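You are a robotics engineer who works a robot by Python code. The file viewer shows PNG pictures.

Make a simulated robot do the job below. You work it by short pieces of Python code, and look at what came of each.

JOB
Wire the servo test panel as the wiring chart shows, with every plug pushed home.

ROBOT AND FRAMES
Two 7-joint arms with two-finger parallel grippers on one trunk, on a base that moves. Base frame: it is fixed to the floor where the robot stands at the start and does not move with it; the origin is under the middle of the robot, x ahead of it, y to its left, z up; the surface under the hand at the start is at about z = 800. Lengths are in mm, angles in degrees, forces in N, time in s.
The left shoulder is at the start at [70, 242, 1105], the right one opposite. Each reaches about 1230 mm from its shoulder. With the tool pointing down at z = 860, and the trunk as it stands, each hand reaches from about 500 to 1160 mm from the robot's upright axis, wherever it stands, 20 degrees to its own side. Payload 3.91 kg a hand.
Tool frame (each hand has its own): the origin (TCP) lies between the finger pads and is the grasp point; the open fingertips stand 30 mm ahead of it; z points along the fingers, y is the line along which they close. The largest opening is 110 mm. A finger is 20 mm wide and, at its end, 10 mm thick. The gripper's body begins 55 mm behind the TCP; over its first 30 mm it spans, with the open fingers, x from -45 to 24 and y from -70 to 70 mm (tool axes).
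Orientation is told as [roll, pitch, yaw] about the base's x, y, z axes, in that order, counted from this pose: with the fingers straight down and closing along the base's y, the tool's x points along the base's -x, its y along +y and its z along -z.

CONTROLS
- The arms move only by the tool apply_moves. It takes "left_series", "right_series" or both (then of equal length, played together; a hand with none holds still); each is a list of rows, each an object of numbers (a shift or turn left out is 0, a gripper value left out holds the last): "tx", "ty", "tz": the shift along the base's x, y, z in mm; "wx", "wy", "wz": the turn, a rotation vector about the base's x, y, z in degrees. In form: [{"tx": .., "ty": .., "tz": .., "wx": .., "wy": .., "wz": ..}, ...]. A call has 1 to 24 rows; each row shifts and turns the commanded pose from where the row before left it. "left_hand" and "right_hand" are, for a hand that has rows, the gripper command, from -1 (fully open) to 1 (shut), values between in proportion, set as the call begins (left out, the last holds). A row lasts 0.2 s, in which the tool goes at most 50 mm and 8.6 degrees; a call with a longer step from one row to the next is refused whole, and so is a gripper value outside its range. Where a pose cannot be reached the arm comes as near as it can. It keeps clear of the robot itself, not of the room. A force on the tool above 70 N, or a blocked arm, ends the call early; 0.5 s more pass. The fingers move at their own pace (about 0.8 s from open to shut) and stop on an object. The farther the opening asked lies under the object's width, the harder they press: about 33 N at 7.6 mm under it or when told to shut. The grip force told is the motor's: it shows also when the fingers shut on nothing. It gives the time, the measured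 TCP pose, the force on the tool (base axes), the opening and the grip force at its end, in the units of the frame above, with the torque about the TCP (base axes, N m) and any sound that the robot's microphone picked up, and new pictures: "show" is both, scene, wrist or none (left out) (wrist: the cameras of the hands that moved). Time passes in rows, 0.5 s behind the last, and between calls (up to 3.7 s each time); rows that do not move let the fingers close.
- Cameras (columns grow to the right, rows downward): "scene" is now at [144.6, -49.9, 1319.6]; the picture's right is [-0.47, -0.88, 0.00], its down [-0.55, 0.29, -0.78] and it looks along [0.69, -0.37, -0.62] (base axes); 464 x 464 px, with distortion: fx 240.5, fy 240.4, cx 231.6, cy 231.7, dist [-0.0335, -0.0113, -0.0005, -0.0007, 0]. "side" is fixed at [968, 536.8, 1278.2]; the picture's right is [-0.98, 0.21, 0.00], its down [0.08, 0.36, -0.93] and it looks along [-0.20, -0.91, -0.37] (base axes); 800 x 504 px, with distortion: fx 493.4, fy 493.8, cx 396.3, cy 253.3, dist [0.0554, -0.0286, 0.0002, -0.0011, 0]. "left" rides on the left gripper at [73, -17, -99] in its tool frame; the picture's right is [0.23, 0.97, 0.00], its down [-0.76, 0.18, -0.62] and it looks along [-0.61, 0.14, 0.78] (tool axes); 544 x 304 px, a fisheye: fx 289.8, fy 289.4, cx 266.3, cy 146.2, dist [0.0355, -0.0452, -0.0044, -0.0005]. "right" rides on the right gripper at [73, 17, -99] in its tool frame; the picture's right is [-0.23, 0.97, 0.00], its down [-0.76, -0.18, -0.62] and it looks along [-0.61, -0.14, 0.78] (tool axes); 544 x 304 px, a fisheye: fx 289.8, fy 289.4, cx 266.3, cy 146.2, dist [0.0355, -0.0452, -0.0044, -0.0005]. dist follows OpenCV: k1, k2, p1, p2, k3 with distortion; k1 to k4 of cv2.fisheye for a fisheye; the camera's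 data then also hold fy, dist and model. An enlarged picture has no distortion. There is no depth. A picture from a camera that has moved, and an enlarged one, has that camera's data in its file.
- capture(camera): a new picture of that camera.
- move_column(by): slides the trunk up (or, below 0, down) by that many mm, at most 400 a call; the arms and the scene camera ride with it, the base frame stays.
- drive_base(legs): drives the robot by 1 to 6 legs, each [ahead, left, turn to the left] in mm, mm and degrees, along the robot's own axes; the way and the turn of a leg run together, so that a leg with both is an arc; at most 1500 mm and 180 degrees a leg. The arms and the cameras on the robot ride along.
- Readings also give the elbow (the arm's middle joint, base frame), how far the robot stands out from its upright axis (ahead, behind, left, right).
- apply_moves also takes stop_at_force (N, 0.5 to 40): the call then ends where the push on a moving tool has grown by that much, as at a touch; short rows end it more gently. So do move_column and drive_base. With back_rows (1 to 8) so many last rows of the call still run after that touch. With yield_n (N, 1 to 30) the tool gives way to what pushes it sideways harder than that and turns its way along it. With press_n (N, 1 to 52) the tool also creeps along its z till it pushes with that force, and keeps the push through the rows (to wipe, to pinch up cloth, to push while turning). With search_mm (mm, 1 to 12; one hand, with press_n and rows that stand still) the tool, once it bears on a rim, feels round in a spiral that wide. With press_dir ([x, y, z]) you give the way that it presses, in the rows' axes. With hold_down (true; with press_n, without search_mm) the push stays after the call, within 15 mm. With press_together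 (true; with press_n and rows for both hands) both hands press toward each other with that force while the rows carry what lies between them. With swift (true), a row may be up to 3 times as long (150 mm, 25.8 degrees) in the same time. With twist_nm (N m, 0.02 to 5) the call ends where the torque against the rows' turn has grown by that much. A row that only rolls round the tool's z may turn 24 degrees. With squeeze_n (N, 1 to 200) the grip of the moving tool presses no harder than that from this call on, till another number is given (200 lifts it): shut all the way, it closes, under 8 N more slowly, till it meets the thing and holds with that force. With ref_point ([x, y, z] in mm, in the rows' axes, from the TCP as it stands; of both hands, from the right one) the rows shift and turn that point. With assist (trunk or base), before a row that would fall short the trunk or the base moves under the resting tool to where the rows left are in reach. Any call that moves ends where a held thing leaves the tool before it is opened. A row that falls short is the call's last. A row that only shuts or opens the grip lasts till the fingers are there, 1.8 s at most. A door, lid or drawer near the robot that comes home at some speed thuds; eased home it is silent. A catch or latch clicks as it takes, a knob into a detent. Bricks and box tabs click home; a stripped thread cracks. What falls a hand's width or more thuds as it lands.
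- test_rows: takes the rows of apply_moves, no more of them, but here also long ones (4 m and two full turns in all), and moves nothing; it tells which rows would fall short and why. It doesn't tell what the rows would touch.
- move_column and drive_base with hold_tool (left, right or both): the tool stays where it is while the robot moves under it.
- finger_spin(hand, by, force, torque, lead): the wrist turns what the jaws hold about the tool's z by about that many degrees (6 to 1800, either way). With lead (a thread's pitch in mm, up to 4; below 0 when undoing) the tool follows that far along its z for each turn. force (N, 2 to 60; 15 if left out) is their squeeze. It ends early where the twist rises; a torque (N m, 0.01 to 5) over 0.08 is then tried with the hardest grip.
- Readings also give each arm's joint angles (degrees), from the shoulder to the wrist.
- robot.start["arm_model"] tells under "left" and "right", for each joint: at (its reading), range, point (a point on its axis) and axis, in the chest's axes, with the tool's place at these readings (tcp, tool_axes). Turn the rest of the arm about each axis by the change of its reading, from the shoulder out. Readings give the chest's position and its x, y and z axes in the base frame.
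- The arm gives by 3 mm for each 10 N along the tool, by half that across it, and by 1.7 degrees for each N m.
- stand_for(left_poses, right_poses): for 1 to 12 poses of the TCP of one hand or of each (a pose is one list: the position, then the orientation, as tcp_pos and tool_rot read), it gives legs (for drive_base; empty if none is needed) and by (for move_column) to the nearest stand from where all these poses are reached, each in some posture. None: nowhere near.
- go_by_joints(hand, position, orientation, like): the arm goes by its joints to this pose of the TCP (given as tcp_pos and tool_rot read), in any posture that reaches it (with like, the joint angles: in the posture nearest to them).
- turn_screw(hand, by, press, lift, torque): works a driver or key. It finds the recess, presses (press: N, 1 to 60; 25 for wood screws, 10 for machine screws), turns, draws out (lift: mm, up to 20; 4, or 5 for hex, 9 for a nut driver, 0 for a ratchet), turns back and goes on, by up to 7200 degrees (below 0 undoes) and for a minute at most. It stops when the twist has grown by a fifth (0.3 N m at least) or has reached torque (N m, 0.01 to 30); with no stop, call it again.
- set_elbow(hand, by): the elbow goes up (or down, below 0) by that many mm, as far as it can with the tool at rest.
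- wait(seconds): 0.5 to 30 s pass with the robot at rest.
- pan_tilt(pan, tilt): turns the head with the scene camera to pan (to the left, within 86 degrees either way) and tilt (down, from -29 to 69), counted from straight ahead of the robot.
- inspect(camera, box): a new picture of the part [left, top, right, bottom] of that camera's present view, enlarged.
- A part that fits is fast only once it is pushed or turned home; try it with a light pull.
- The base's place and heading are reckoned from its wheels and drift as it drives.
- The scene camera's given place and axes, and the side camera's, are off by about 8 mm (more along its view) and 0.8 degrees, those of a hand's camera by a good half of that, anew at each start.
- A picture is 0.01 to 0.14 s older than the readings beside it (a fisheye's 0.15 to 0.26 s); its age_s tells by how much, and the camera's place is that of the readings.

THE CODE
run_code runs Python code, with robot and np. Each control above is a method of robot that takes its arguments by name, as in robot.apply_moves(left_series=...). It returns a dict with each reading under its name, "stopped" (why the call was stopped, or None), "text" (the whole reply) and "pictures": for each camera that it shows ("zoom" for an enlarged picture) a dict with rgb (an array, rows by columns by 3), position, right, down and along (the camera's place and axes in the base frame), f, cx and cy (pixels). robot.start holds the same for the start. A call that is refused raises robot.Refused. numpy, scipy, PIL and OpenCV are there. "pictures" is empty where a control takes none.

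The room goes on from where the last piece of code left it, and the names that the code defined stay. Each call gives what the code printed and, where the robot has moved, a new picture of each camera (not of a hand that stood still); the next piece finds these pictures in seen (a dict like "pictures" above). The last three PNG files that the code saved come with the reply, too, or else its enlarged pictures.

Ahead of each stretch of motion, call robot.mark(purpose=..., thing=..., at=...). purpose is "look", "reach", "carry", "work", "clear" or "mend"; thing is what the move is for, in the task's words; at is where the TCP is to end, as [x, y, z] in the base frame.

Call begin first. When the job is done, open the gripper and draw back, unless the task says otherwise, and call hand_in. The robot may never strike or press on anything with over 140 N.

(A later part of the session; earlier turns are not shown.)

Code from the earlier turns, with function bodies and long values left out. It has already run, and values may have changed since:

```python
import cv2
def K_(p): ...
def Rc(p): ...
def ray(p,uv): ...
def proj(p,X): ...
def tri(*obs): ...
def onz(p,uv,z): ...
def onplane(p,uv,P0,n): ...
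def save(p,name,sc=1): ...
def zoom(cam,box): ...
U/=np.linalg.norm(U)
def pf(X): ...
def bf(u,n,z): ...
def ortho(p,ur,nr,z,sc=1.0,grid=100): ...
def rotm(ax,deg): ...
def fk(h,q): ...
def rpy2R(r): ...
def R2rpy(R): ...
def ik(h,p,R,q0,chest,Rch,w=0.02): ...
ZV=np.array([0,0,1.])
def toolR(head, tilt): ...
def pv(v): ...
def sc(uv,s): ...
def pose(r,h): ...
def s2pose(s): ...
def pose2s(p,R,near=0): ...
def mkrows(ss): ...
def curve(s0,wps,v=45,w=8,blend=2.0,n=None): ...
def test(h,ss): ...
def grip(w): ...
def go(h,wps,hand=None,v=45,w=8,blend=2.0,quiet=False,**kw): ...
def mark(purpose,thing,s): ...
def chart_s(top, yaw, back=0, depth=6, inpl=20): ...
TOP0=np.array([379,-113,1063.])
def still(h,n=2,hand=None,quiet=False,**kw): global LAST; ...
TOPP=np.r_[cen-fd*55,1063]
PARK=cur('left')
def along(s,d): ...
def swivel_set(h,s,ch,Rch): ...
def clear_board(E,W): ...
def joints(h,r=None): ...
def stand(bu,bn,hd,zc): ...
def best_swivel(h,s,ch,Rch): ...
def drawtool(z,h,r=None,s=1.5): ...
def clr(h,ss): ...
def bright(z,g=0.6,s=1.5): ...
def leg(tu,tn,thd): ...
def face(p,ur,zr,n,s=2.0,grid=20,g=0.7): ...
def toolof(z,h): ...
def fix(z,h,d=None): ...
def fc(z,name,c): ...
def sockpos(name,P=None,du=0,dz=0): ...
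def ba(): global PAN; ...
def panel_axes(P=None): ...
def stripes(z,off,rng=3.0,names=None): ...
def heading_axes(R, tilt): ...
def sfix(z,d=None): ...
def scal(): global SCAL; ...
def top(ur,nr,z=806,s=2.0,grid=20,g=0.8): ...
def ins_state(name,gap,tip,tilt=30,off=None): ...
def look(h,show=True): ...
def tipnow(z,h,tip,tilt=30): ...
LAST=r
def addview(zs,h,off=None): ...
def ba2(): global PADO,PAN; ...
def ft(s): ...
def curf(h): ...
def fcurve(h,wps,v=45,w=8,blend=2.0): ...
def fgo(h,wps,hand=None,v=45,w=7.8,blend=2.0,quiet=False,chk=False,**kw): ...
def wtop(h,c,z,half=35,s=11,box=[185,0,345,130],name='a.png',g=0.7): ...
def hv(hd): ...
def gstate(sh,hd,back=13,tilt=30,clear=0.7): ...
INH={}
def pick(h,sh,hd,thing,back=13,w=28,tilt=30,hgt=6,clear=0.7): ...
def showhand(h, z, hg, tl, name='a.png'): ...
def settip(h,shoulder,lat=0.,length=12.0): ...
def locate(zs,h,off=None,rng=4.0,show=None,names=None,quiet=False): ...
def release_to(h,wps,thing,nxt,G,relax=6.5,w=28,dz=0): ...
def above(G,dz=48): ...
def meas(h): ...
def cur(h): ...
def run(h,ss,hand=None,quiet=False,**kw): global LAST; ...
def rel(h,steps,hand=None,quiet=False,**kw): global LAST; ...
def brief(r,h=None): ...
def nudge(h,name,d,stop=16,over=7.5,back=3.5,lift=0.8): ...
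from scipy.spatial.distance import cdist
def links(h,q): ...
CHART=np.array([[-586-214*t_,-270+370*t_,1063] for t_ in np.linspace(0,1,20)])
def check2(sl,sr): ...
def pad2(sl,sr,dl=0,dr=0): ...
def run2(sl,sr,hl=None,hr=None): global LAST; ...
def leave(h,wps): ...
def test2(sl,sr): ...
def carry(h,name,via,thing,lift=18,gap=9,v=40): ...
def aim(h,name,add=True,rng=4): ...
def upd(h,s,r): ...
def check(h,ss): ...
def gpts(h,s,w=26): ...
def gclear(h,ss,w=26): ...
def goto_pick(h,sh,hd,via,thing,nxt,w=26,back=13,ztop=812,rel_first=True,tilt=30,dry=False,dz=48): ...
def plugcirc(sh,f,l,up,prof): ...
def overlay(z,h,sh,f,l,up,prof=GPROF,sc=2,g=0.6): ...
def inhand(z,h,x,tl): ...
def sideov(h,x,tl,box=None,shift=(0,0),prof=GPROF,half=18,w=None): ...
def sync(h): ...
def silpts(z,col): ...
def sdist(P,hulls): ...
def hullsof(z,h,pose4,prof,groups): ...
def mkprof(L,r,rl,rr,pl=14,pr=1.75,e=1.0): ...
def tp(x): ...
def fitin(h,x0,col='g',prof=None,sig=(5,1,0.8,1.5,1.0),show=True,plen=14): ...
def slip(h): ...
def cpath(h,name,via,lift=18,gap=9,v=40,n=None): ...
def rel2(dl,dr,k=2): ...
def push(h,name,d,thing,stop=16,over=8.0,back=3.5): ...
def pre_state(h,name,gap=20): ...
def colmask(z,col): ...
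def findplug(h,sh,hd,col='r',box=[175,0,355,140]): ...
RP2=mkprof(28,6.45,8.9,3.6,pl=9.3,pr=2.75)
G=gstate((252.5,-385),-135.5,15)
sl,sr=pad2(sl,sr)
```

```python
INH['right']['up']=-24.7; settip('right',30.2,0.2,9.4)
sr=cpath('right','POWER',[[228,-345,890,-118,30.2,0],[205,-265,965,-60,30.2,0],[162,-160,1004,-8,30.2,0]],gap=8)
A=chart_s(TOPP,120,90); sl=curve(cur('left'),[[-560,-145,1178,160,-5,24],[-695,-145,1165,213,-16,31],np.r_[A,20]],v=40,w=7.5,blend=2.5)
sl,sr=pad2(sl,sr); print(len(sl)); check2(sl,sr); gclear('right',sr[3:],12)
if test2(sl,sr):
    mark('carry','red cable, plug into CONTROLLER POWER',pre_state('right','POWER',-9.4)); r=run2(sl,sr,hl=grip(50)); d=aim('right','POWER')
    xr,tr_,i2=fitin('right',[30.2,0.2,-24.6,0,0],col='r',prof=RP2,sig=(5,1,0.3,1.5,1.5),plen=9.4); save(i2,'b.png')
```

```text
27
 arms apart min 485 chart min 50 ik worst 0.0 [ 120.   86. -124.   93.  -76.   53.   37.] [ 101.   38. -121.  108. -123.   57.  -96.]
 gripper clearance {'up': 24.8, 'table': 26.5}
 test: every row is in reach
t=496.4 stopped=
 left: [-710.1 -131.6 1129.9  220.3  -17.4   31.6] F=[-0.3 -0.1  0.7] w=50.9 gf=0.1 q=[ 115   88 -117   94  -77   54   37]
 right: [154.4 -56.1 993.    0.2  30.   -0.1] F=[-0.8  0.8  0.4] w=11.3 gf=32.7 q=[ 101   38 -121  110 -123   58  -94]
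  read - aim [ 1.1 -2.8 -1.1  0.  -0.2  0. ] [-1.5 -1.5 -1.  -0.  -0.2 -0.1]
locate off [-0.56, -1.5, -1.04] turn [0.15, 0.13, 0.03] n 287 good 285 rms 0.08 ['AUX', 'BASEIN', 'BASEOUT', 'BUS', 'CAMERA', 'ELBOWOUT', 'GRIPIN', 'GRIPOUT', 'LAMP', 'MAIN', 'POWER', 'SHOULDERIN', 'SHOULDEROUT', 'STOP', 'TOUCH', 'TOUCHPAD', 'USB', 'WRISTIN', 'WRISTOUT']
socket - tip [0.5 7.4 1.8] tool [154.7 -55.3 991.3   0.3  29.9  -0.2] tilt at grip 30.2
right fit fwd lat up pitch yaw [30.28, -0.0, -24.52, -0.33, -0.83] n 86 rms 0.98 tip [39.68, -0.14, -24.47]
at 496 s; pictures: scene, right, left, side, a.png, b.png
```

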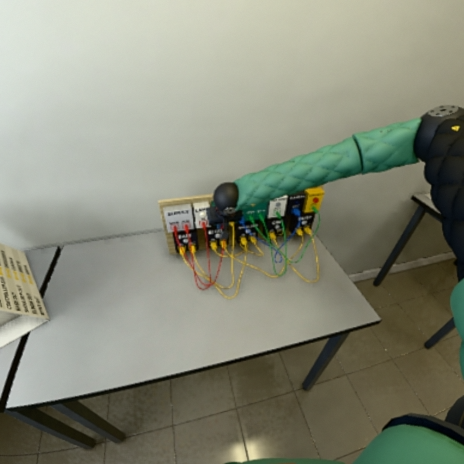

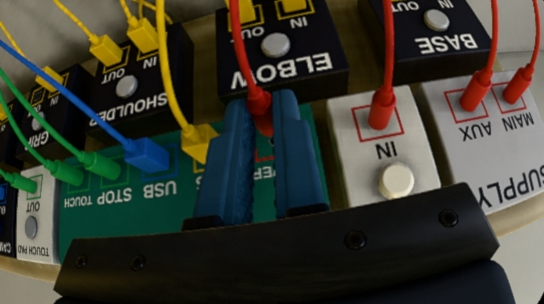

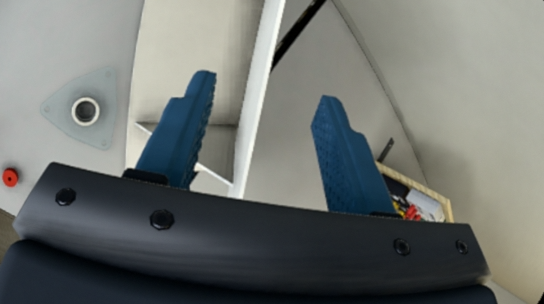

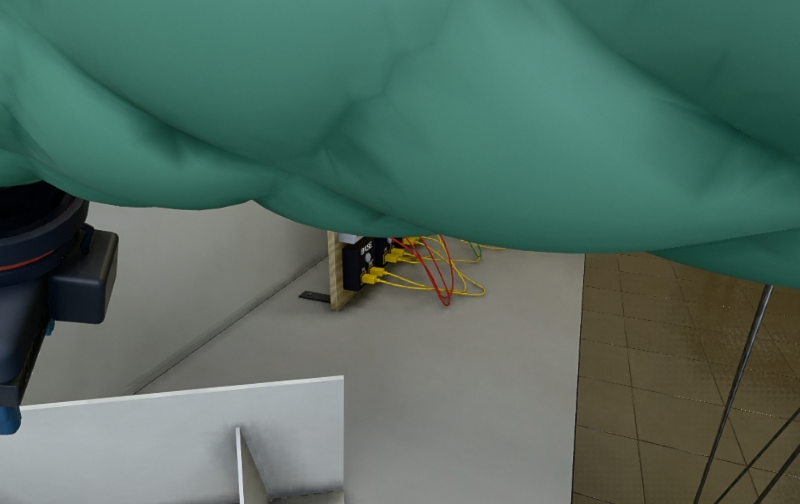

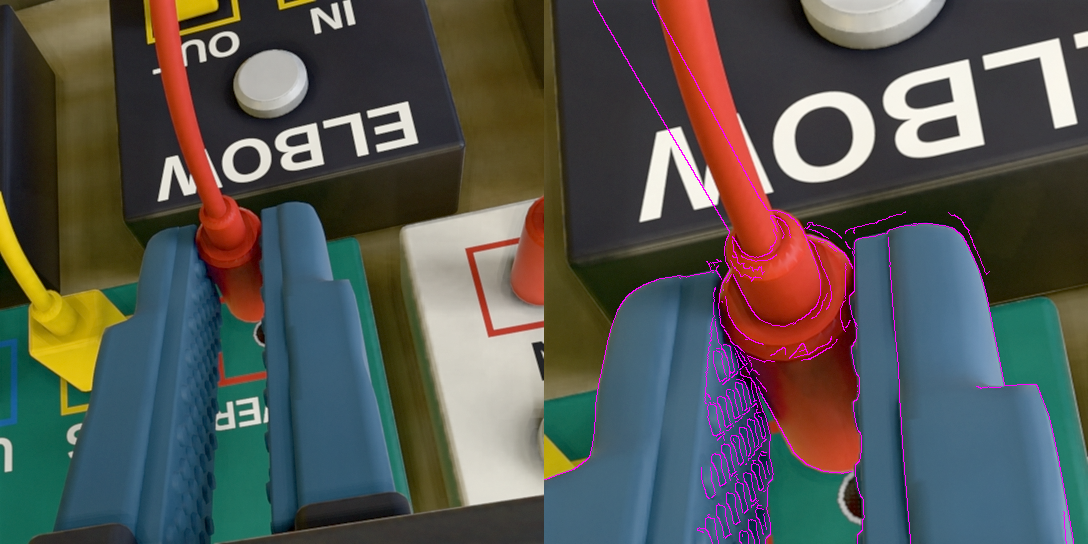

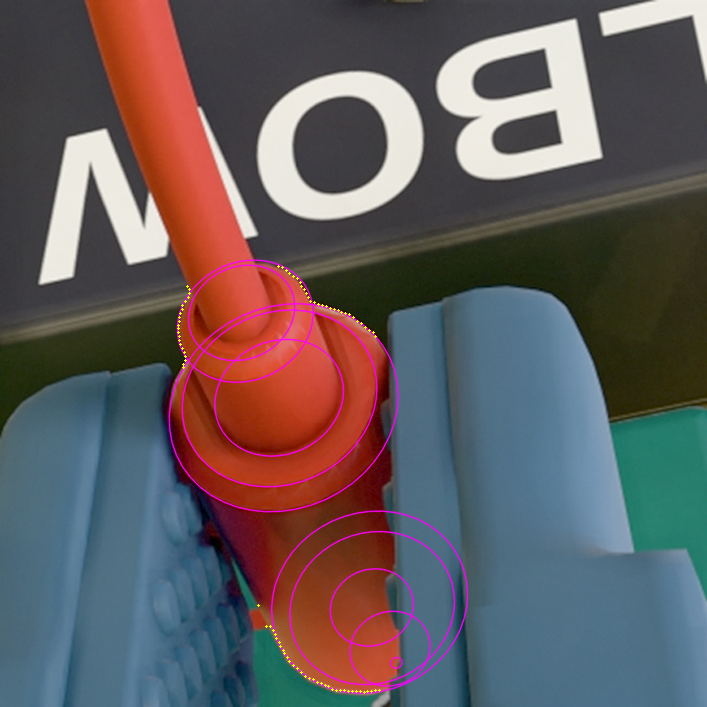

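```python
d=push('right','POWER',np.array([0.25,7.4,1.5]),'red cable, plug into CONTROLLER POWER')
```

```text
t=500.0 stopped=
 right: [155.4 -39.5 994.2   0.3  30.3   0. ] F=[1.  5.7 1.3] w=11.3 gf=33.2 q=[ 101   38 -120  108 -122   57  -96]
 a touch in row 12; it went on from row 13: 
 heard: snap
locate off [-0.66, -2.09, -1.78] turn [0.28, 0.24, 0.03] n 266 good 263 rms 0.10 ['AUX', 'BASEIN', 'BASEOUT', 'BUS', 'CAMERA', 'GRIPIN', 'GRIPOUT', 'LAMP', 'MAIN', 'POWER', 'SHOULDERIN', 'SHOULDEROUT', 'STOP', 'TOUCH', 'TOUCHPAD', 'USB', 'WRISTIN']
socket - tip [ 0.4 -8.7 -0.4] tool [154.8 -40.  992.5   0.5  30.3  -0. ] tilt at grip 30.2
at 500 s; pictures: scene, right, side, a.png
```

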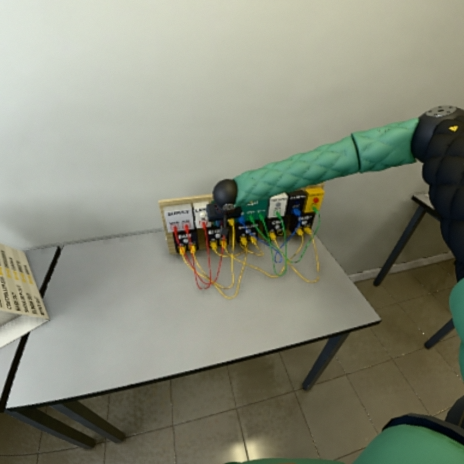

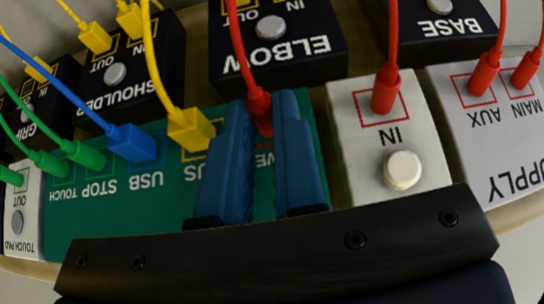

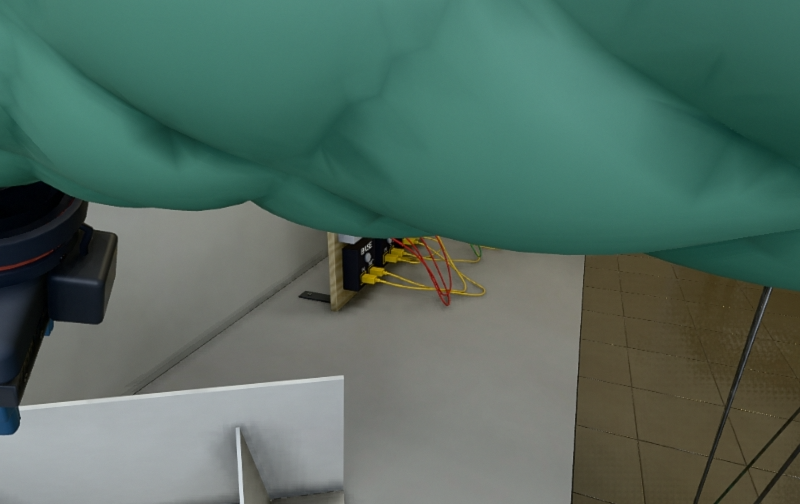

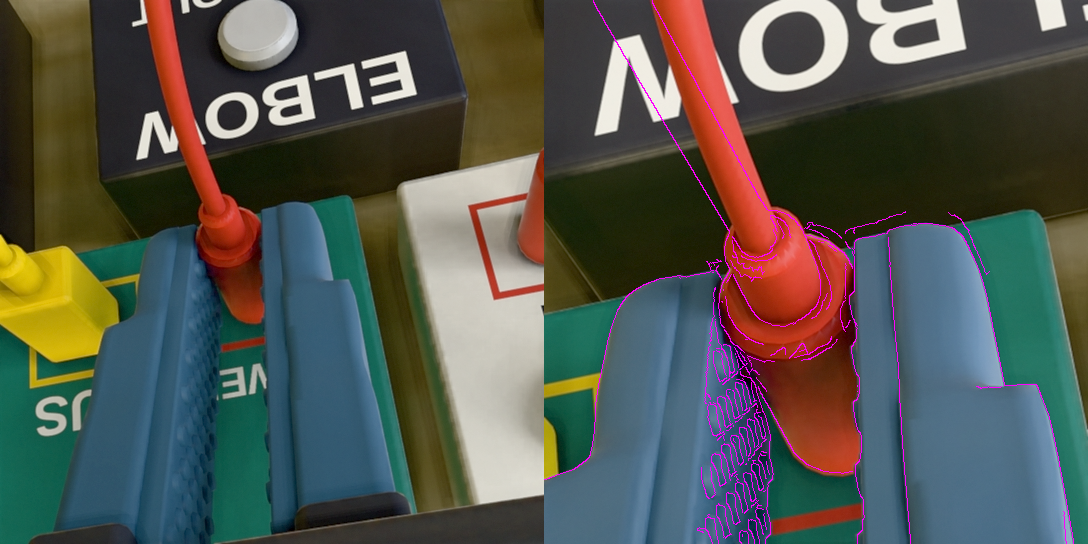

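```python
z=zoom('left',[150,0,390,215]); zf=fix(z,'left'); im=bright(z,0.8,2).copy()
uu=rotm(ZV,120)@U
for off,col in((0,(255,0,255)),):
    P=np.array([bf(*TOPP)+uu*t for t in np.linspace(-214,214,44)]); uv=proj(zf,P)*2
    for p in uv: cv2.circle(im,(int(p[0]),int(p[1])),3,col,-1)
save(im,'a.png'); print(cur('left'),meas('left'))
```

```text
[-710.7 -130.2 1130.5  220.3  -17.3   31.6] [-710.4 -131.4 1129.8  220.3  -17.4   31.6]
at 500 s; pictures: a.png
```

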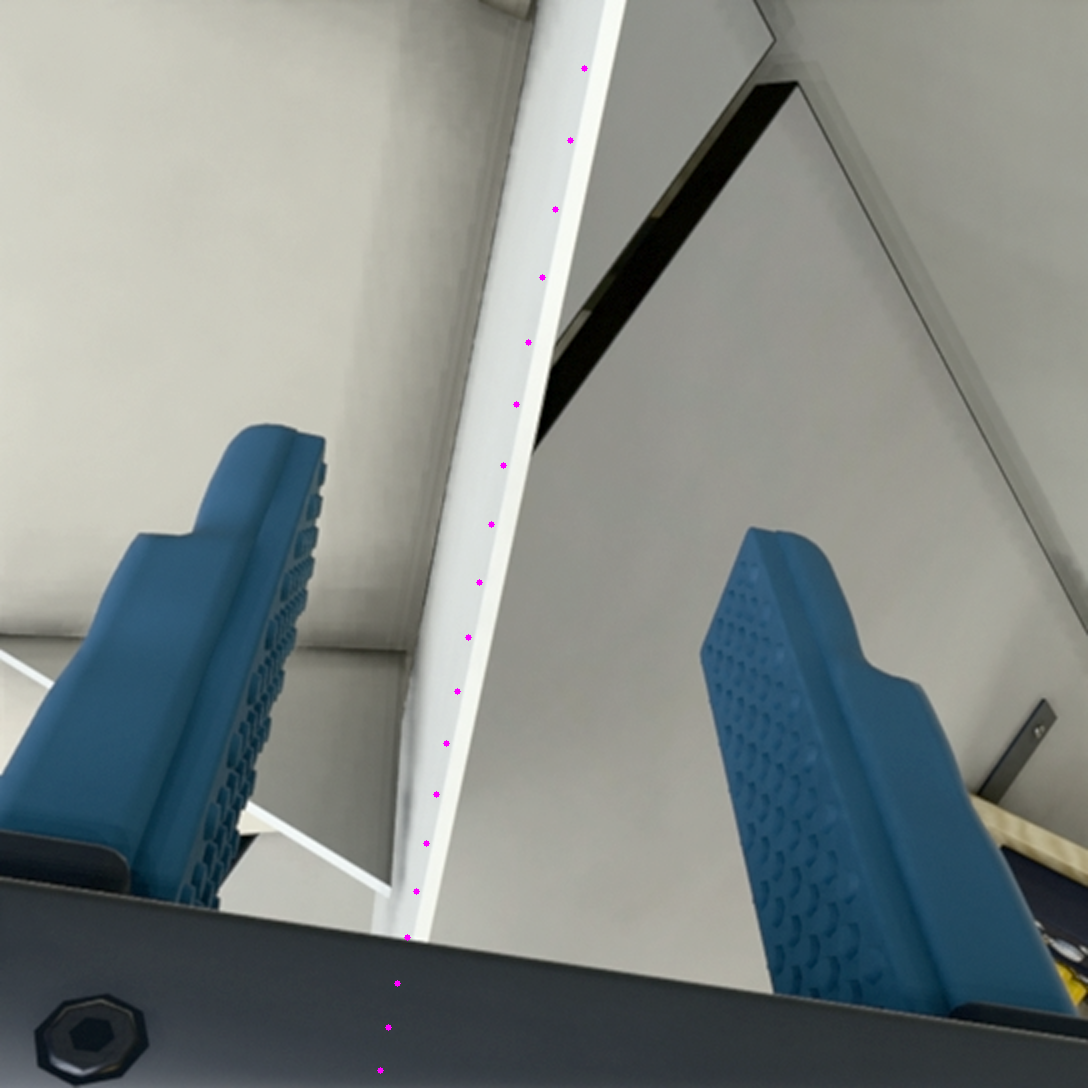

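```python
TP=np.array(TOPP)+np.array([1.7,1.0,0]); Gc=chart_s(TP,120,0)
sr=leave('right',[[330,-165,1045,-6,30,0],[720,-240,1050,-28,30,0,40]])
sl=curve(cur('left'),[np.r_[chart_s(TP,120,25),14],np.r_[Gc,8]],v=14,blend=2)
sl,sr=pad2(sl,sr,dl=max(0,len(sr)-len(sl))); print(len(sl)); check2(sl,sr); gclear('right',sr[2:],22)
if test2(sl,sr):
    mark('reach','wiring chart',Gc); r=run2(sl,sr,hr=grip(22)); r=still('left',1,hand=1)
    save(bright(zoom('left',[170,10,370,200]),0.8,1.3),'a.png')
```

```text
22
 arms apart min 485 chart min 10 ik worst 0.0 [ 108.   79. -121.   89.  -73.   43.   36.] [ 120.   98. -125.  114. -118.   67. -128.]
 gripper clearance {'up': 13.8, 'lamp': 31.0}
 test: every row is in reach
t=506.0 stopped=
 left: [-689.6  -79.7 1057.5  220.2  -17.3   31.4] F=[-0.3  0.3 -0.6] w=50.9 gf=0.0 q=[ 109   80 -122   88  -72   43   35]
 right: [ 713.  -252.4 1078.3  -27.9   30.     0. ] F=[-0.8 -0.5 -1.1] w=22.4 gf=0.0 q=[ 110   97 -115  116 -118   67 -127]
  read - aim [-1.2  0.3 -0.3 -0.1 -0.1 -0.2] [0.  0.9 2.3 0.1 0.  0. ]
t=506.9 stopped=
 left: [-688.6  -80.4 1058.6  220.2  -17.1   31.5] F=[-0.6 -0.9  0.1] w=3.0 gf=32.7 q=[ 109   80 -122   89  -72   43   35]
at 507 s; pictures: scene, right, left, side, a.png
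```

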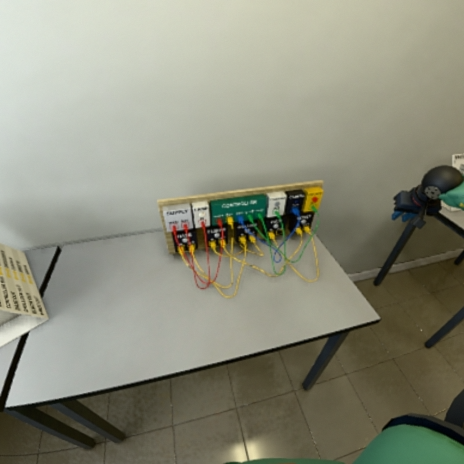

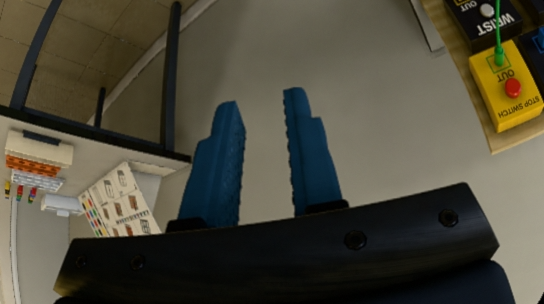

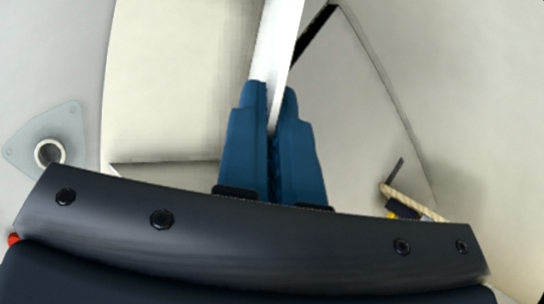

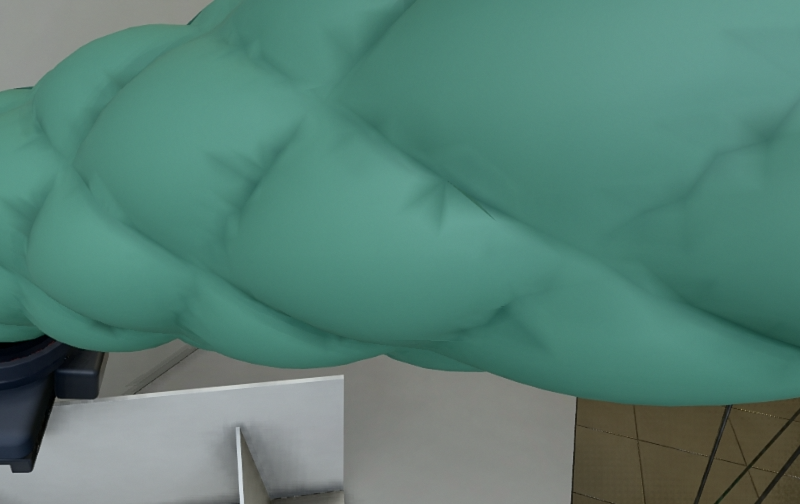

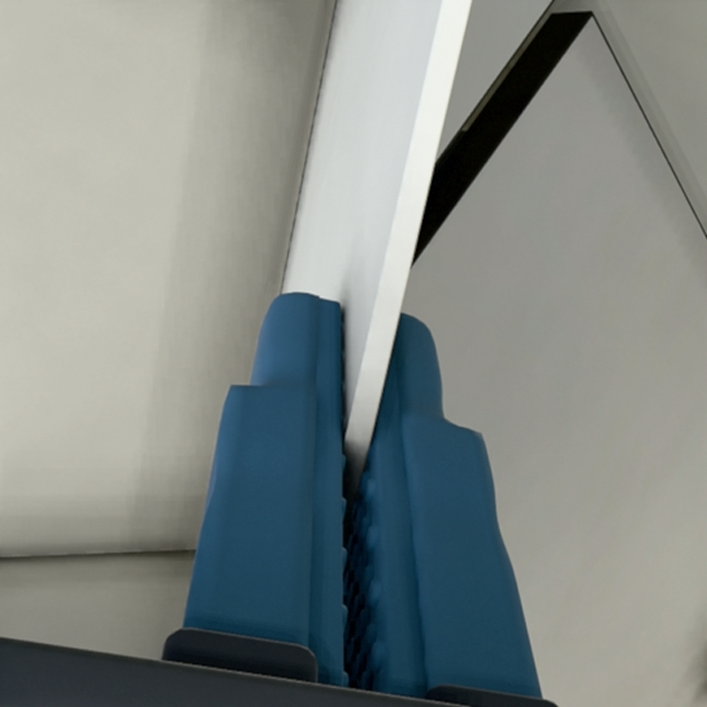

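```python
save(bright(zoom('scene',[160,195,260,305]),0.8,2.2),'a.png'); save(bright(zoom('scene',[228,178,332,292]),0.8,2.2),'b.png')
save(top((100,640),(-330,30),803,2.0,20),'c.png')
```

```text
at 507 s; pictures: a.png, b.png, c.png
```

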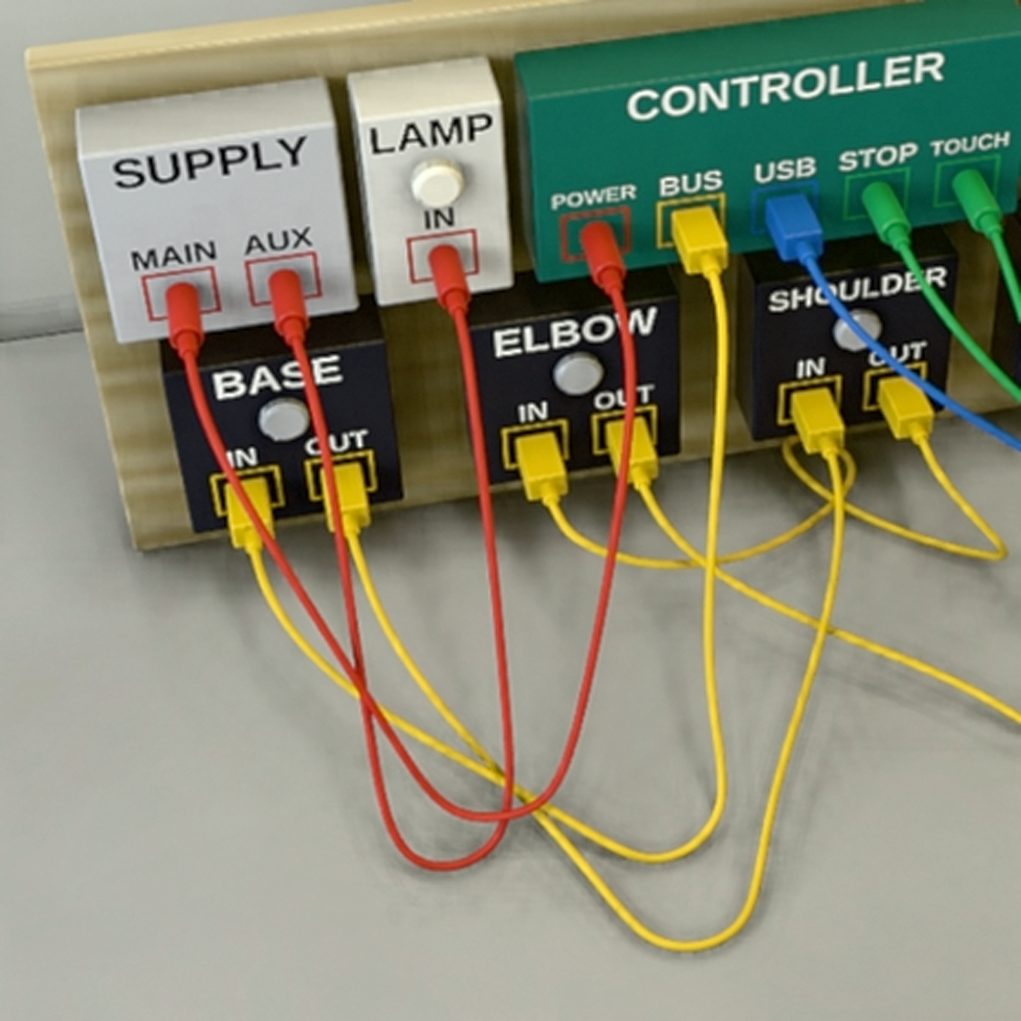

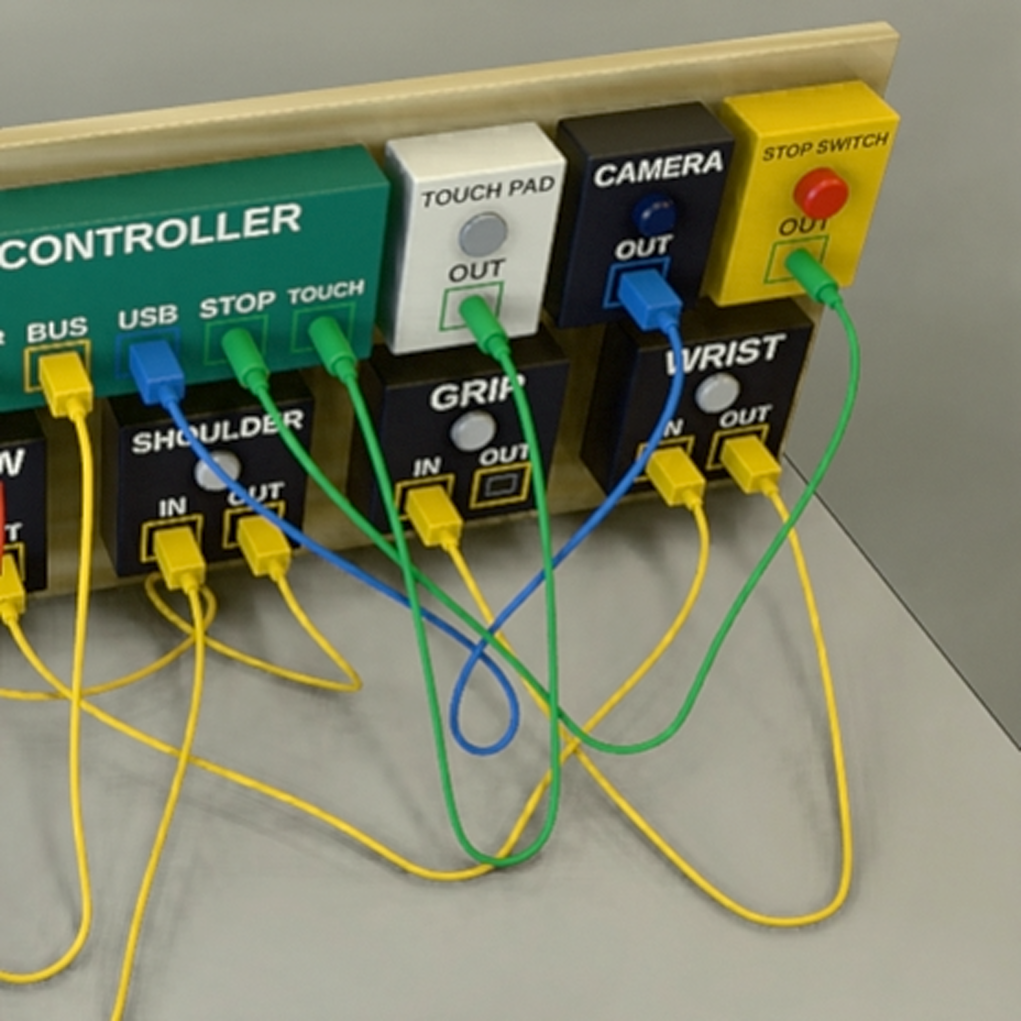

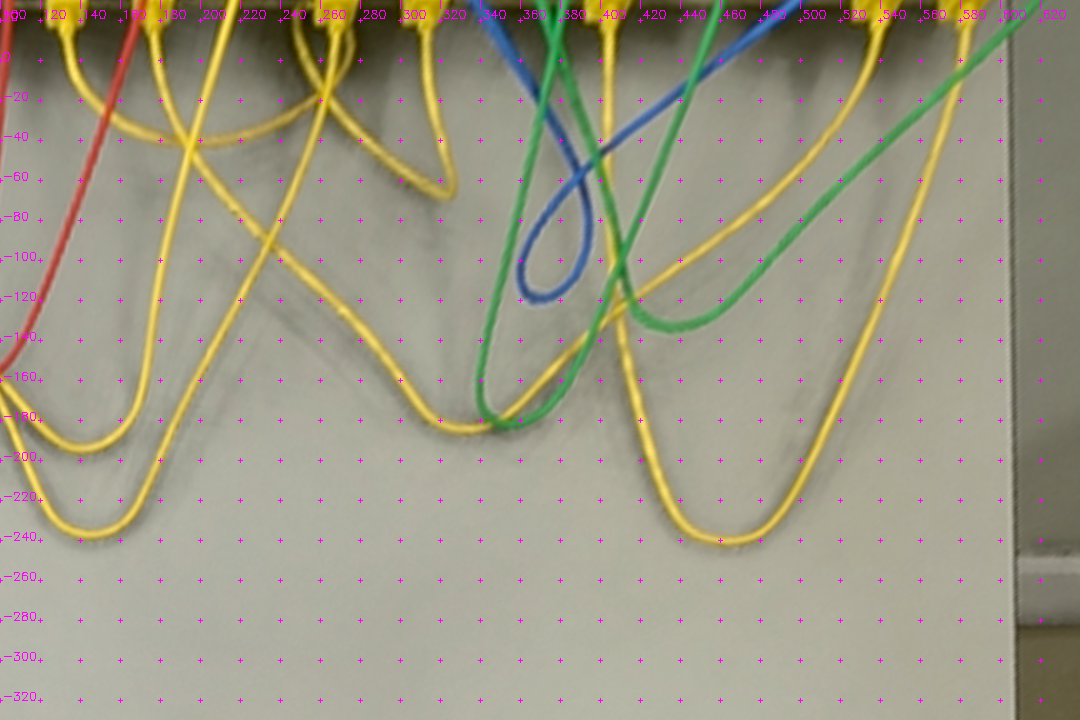

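```python
print({k:v for k,v in LAST.items() if 'stand' in k or 'reach' in k or 'out' in k})
def chartpts(top,yaw):
    a=np.radians(yaw); uu=np.array([np.cos(a),np.sin(a),0]); nn=np.array([-np.sin(a),np.cos(a),0]); P=[]
    for t in np.linspace(-215,215,15):
        for s in np.linspace(0,1,8):
            P.append(np.array(top)+uu*t+nn*(-153*s)+np.array([0,0,-263*s])); P.append(np.array(top)+uu*t+nn*(-153+194*s)+np.array([0,0,-263]))
    return np.array(P)
Wp=[np.r_[TP,120],np.r_[TP+np.array([0,0,25]),120,10],np.r_[TP+np.array([10,-8,85]),119,22],[-520,-185,1160,103,36],[-200,-315,1160,42,36],[100,-320,1152,9,36],[345,-296,1135,0,32],[379,-293,1100,0,20],[379,-293,1072,0,10]]
def chpath(Wp,blend=2.5,w=6.5):
    P=np.array([x[:4] for x in Wp],float); T=[0]
    for a,b,x in zip(P[:-1],P[1:],Wp[1:]): T.append(T[-1]+max(np.linalg.norm(b[:3]-a[:3])/x[4],abs(b[3]-a[3])/w))
    tot=T[-1]+blend; Q=np.array([[np.interp(np.linspace(t-blend,t,41),T,P[:,i]).mean() for i in range(4)] for t in np.linspace(0,tot,int(np.ceil(tot))+1)])
    return Q,np.array([chart_s(q[:3],q[3]) for q in Q])
Q,ss=chpath(Wp); print(len(ss),ss[0],cur('left'))
CAB=np.array([(u,n,z) for u in np.arange(-20,590,15) for n,z in [(-45,969),(-85,962),(-120,935),(-145,895),(-165,850),(-190,810),(-240,803) ] if not(n==-240 and u<110)])
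RG=np.vstack([gpts('right',cur('right')),links('right',LAST['right_joint angles'])])
D=np.array([[cdist(chartpts(q[:3],q[3]),CAB).min(),cdist(chartpts(q[:3],q[3]),RG).min(),np.linalg.norm(chartpts(q[:3],q[3])[:,:2]-np.array([12.5,-868]),axis=1).min()] for q in Q]); print(D.round().T)
check('left',ss); test('left',ss)
```

```text
{"left joints allow a turn about the tool's z of": [200.0, -140.0], 'stands out': [816.0, 270.0, 846.0, 861.0]}
45 [-688.3  -80.  1057.8  220.3  -17.2   31.6] [-689.   -79.9 1057.7  220.3  -17.3   31.5]
[[ 431.  431.  431.  431.  430.  429.  425.  414.  398.  384.  371.  357.  338.  310.  272.  225.  172.  115.   60.   42.   46.   37.   19.   12.   24.   36.
    48.   59.   69.   80.   85.   84.   82.   79.   77.   76.   74.   70.   62.   49.   37.   26.   19.   15.   14.]
 [1021. 1021. 1019. 1016. 1011. 1003.  991.  971.  941.  910.  878.  847.  819.  795.  774.  756.  741.  727.  716.  702.  658.  617.  580.  545.  509.  474.
   439.  403.  367.  331.  296.  265.  234.  203.  172.  142.  110.   82.   61.   51.   49.   52.   56.   60.   61.]
 [ 820.  820.  820.  820.  818.  814.  805.  783.  749.  711.  673.  637.  600.  566.  534.  506.  481.  460.  442.  427.  414.  404.  394.  386.  379.  373.
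   369.  368.  368.  371.  374.  378.  381.  386.  394.  403.  415.  427.  437.  443.  447.  448.  448.  448.  448.]]
 ik worst 0.0 min [  95   -3 -122   86  -77   43  -10] max [ 117   86 -102  129  -48   61   40] | arm-panel 256 other arm 316 chart 11
 test: every row is in reach
at 507 s; pictures: scene, side
```

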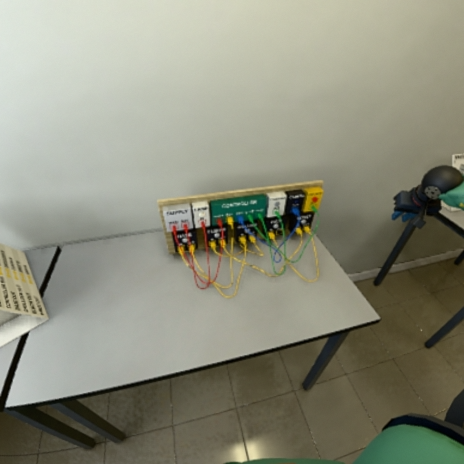

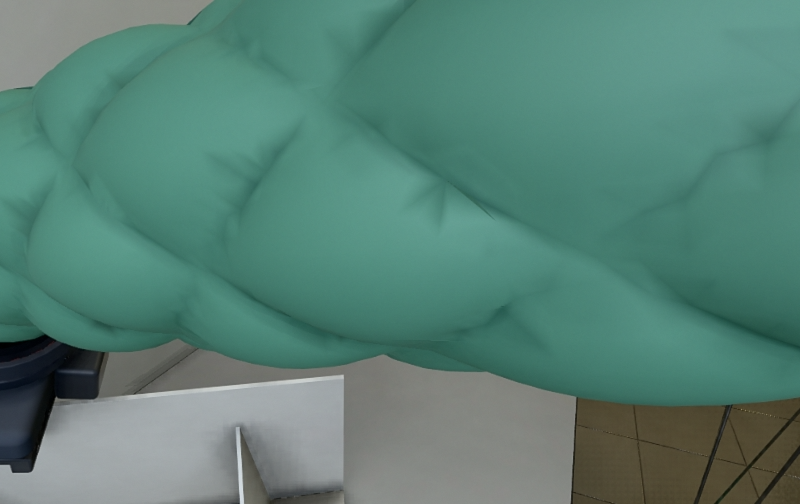

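```python
Wp=[np.r_[TP,120],np.r_[TP+np.array([0,0,25]),120,10],np.r_[TP+np.array([10,-8,85]),119,22],[-520,-190,1160,102,36],[-230,-335,1158,40,36],[90,-332,1148,7,36],[345,-298,1130,0,32],[379,-293,1100,0,20],[379,-293,1074,0,10]]
Q,ss=chpath(Wp)
D=np.array([[cdist(chartpts(q[:3],q[3]),CAB).min(),cdist(chartpts(q[:3],q[3]),RG).min(),np.linalg.norm(chartpts(q[:3],q[3])[:,:2]-np.array([12.5,-868]),axis=1).min()] for q in Q]); print(len(ss),D[:-6].min(0).round())
w_=check('left',ss); test('left',ss)
if w_[0]<1 and D[:-6,0].min()>25:
    mark('carry','wiring chart, back to its place',chart_s([379,-135,1063],0)); r=run('left',ss)
    save(bright(zoom('side',[420,130,640,310]),0.8,1.3),'a.png')
```

```text
46 [ 34.  67. 365.]
 ik worst 0.0 min [  95   -3 -122   86  -77   43  -11] max [ 118   87 -103  131  -48   60   39] | arm-panel 257 other arm 316 chart 11
 test: every row is in reach
t=518.3 stopped=
 left: [ 378.6 -296.3 1068.1  100.4  -17.5   31.5] F=[-1.1 -1.  -3.5] w=3.1 gf=33.1 q=[  95   -1 -104   89  -51   58   -9]
  read - aim [-0.4 -0.3 -0.7  0.1 -0.3 -0.1]
at 518 s; pictures: scene, left, side, a.png
```

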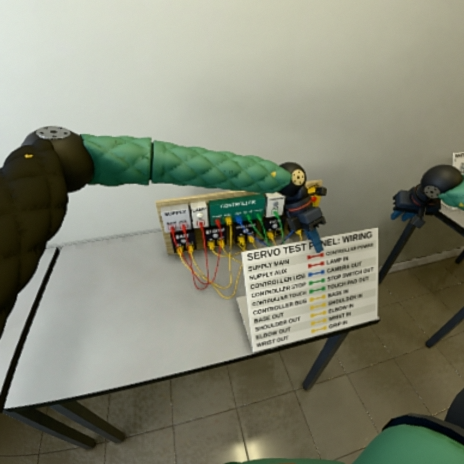

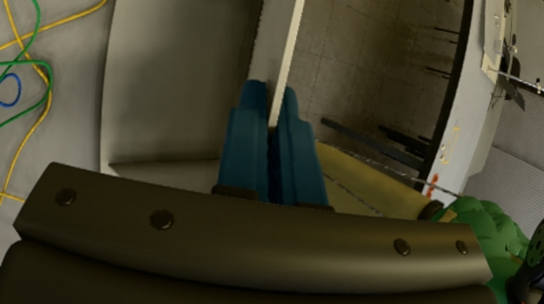

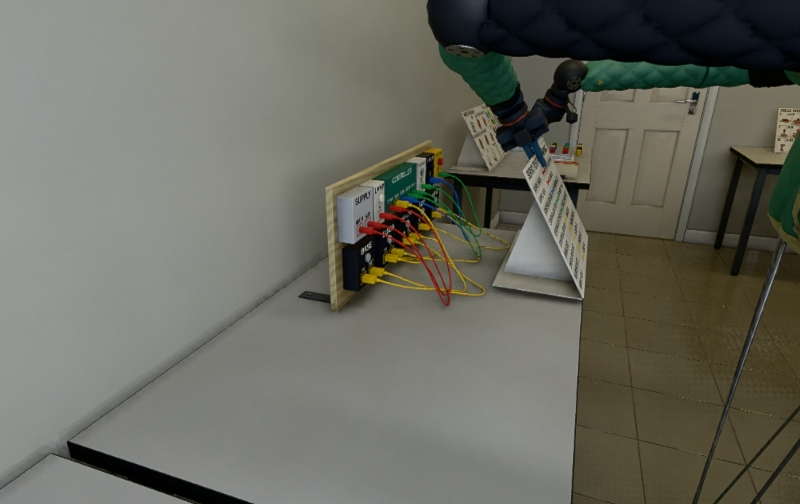

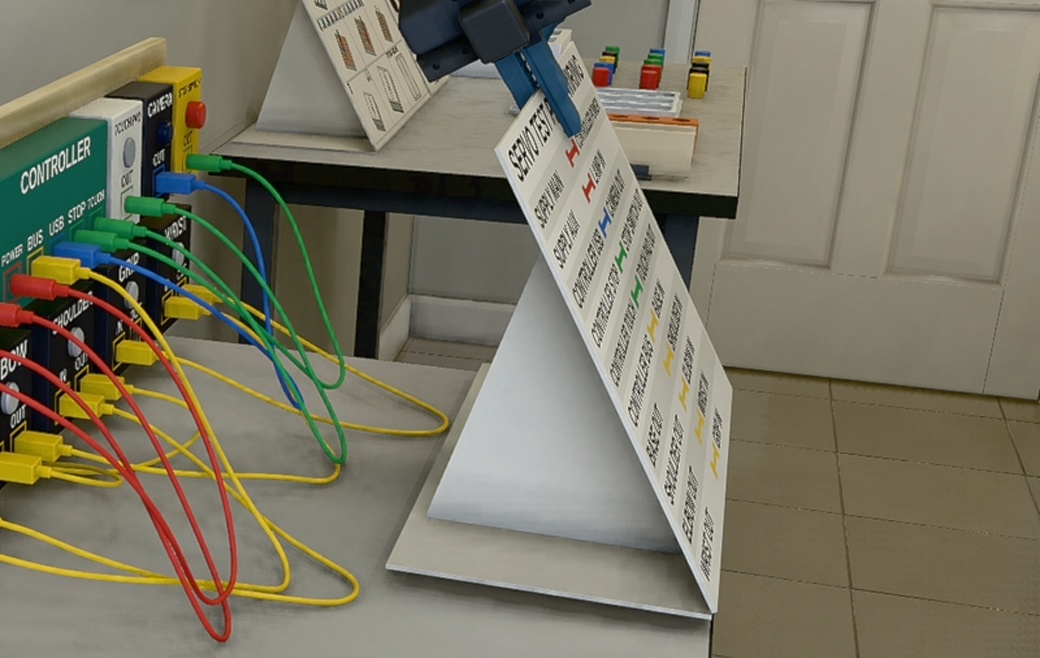

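```python
save(bright(zoom('scene',[238,222,388,356]),0.9,2.2),'b.png')
r=rel('left',[(0,2,-6,2),(0,0,-9,7)],stop_at_force=3.0)
r=still('left',3)
save(bright(zoom('side',[465,235,605,315]),0.8,1.3),'a.png')
```

```text
t=520.5 stopped=stopped in row 9 (left hand): the force on the tool changed 
 left: [ 379.4 -294.1 1057.7  100.4  -17.4   31.5] F=[ 0.1 -1.1 -2.5] w=3.1 gf=33.1 q=[  95   -2 -105   89  -51   58  -10]
t=521.2 stopped=
 left: [ 379.3 -294.1 1057.7  100.4  -17.3   31.6] F=[-0.6 -0.4 -2.3] w=3.1 gf=32.7 q=[  95   -2 -105   89  -51   58  -10]
at 521 s; pictures: scene, left, side, b.png, a.png
```

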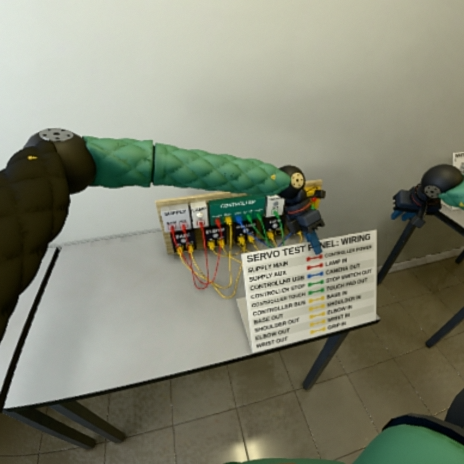

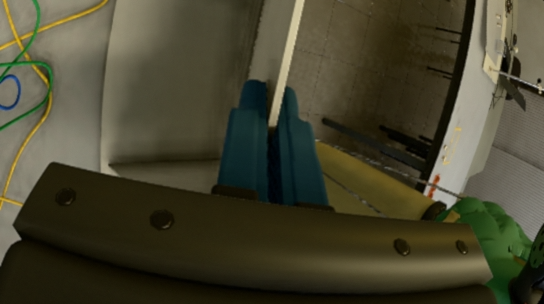

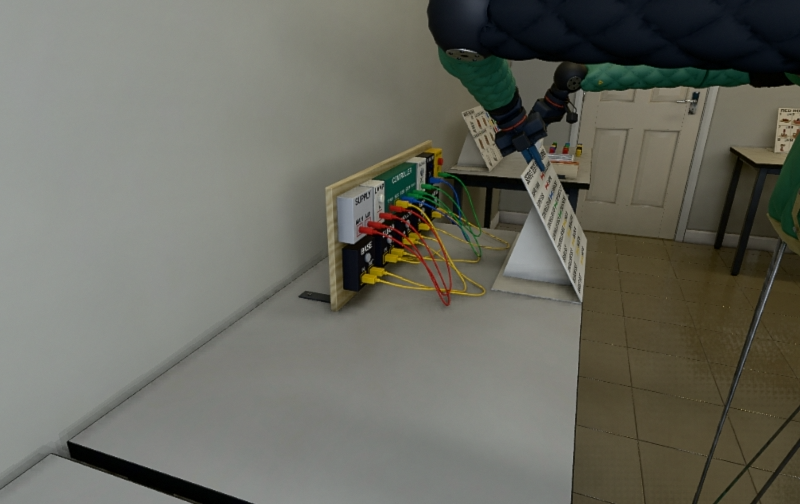

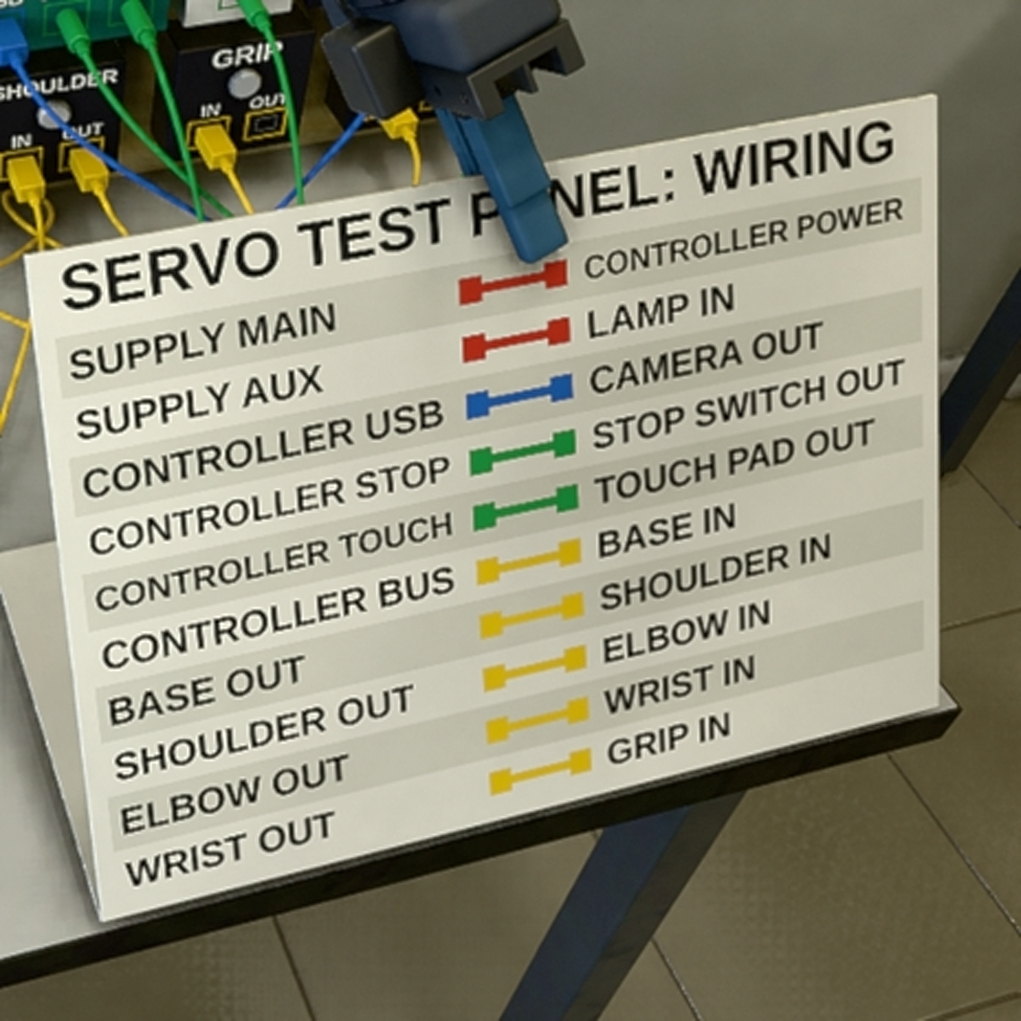

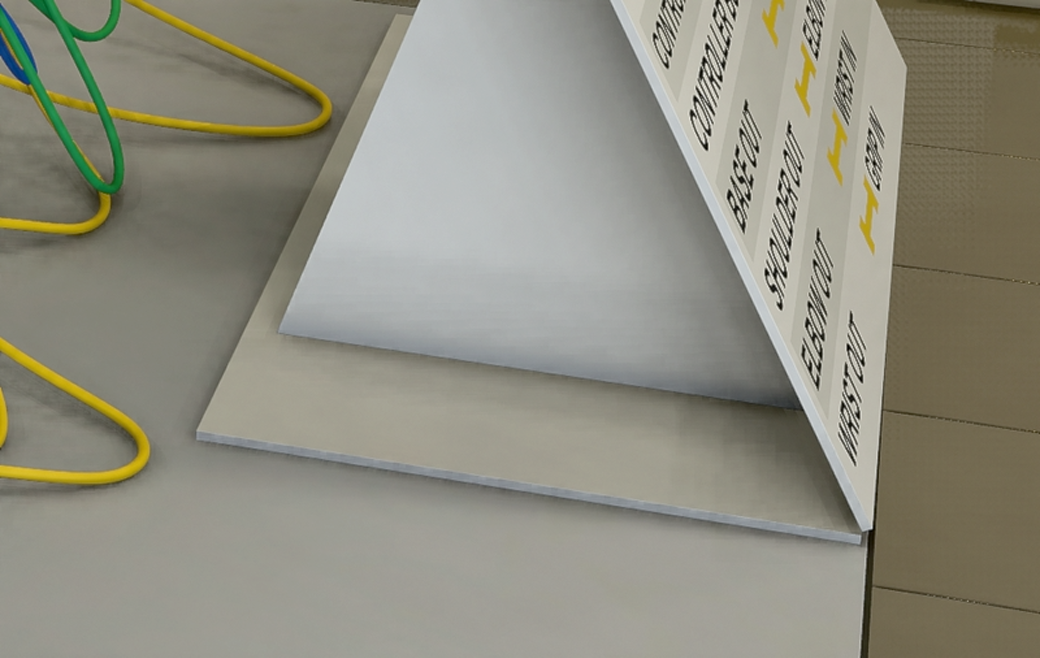

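```python
r=rel('left',[(0,5,-0.3,1),(0,110,0,22)],stop_at_force=6.0)
save(bright(zoom('side',[380,180,580,320]),0.8,1.4),'a.png')
```

```text
t=523.5 stopped=stopped in row 9 (left hand): the force on the tool changed 
 left: [ 380.  -259.6 1057.4  100.4  -17.3   31.6] F=[ 0.1 -0.3 -1.5] w=3.1 gf=33.3 q=[  94   -2 -104   84  -50   61  -13]
at 524 s; pictures: scene, left, side, a.png
```

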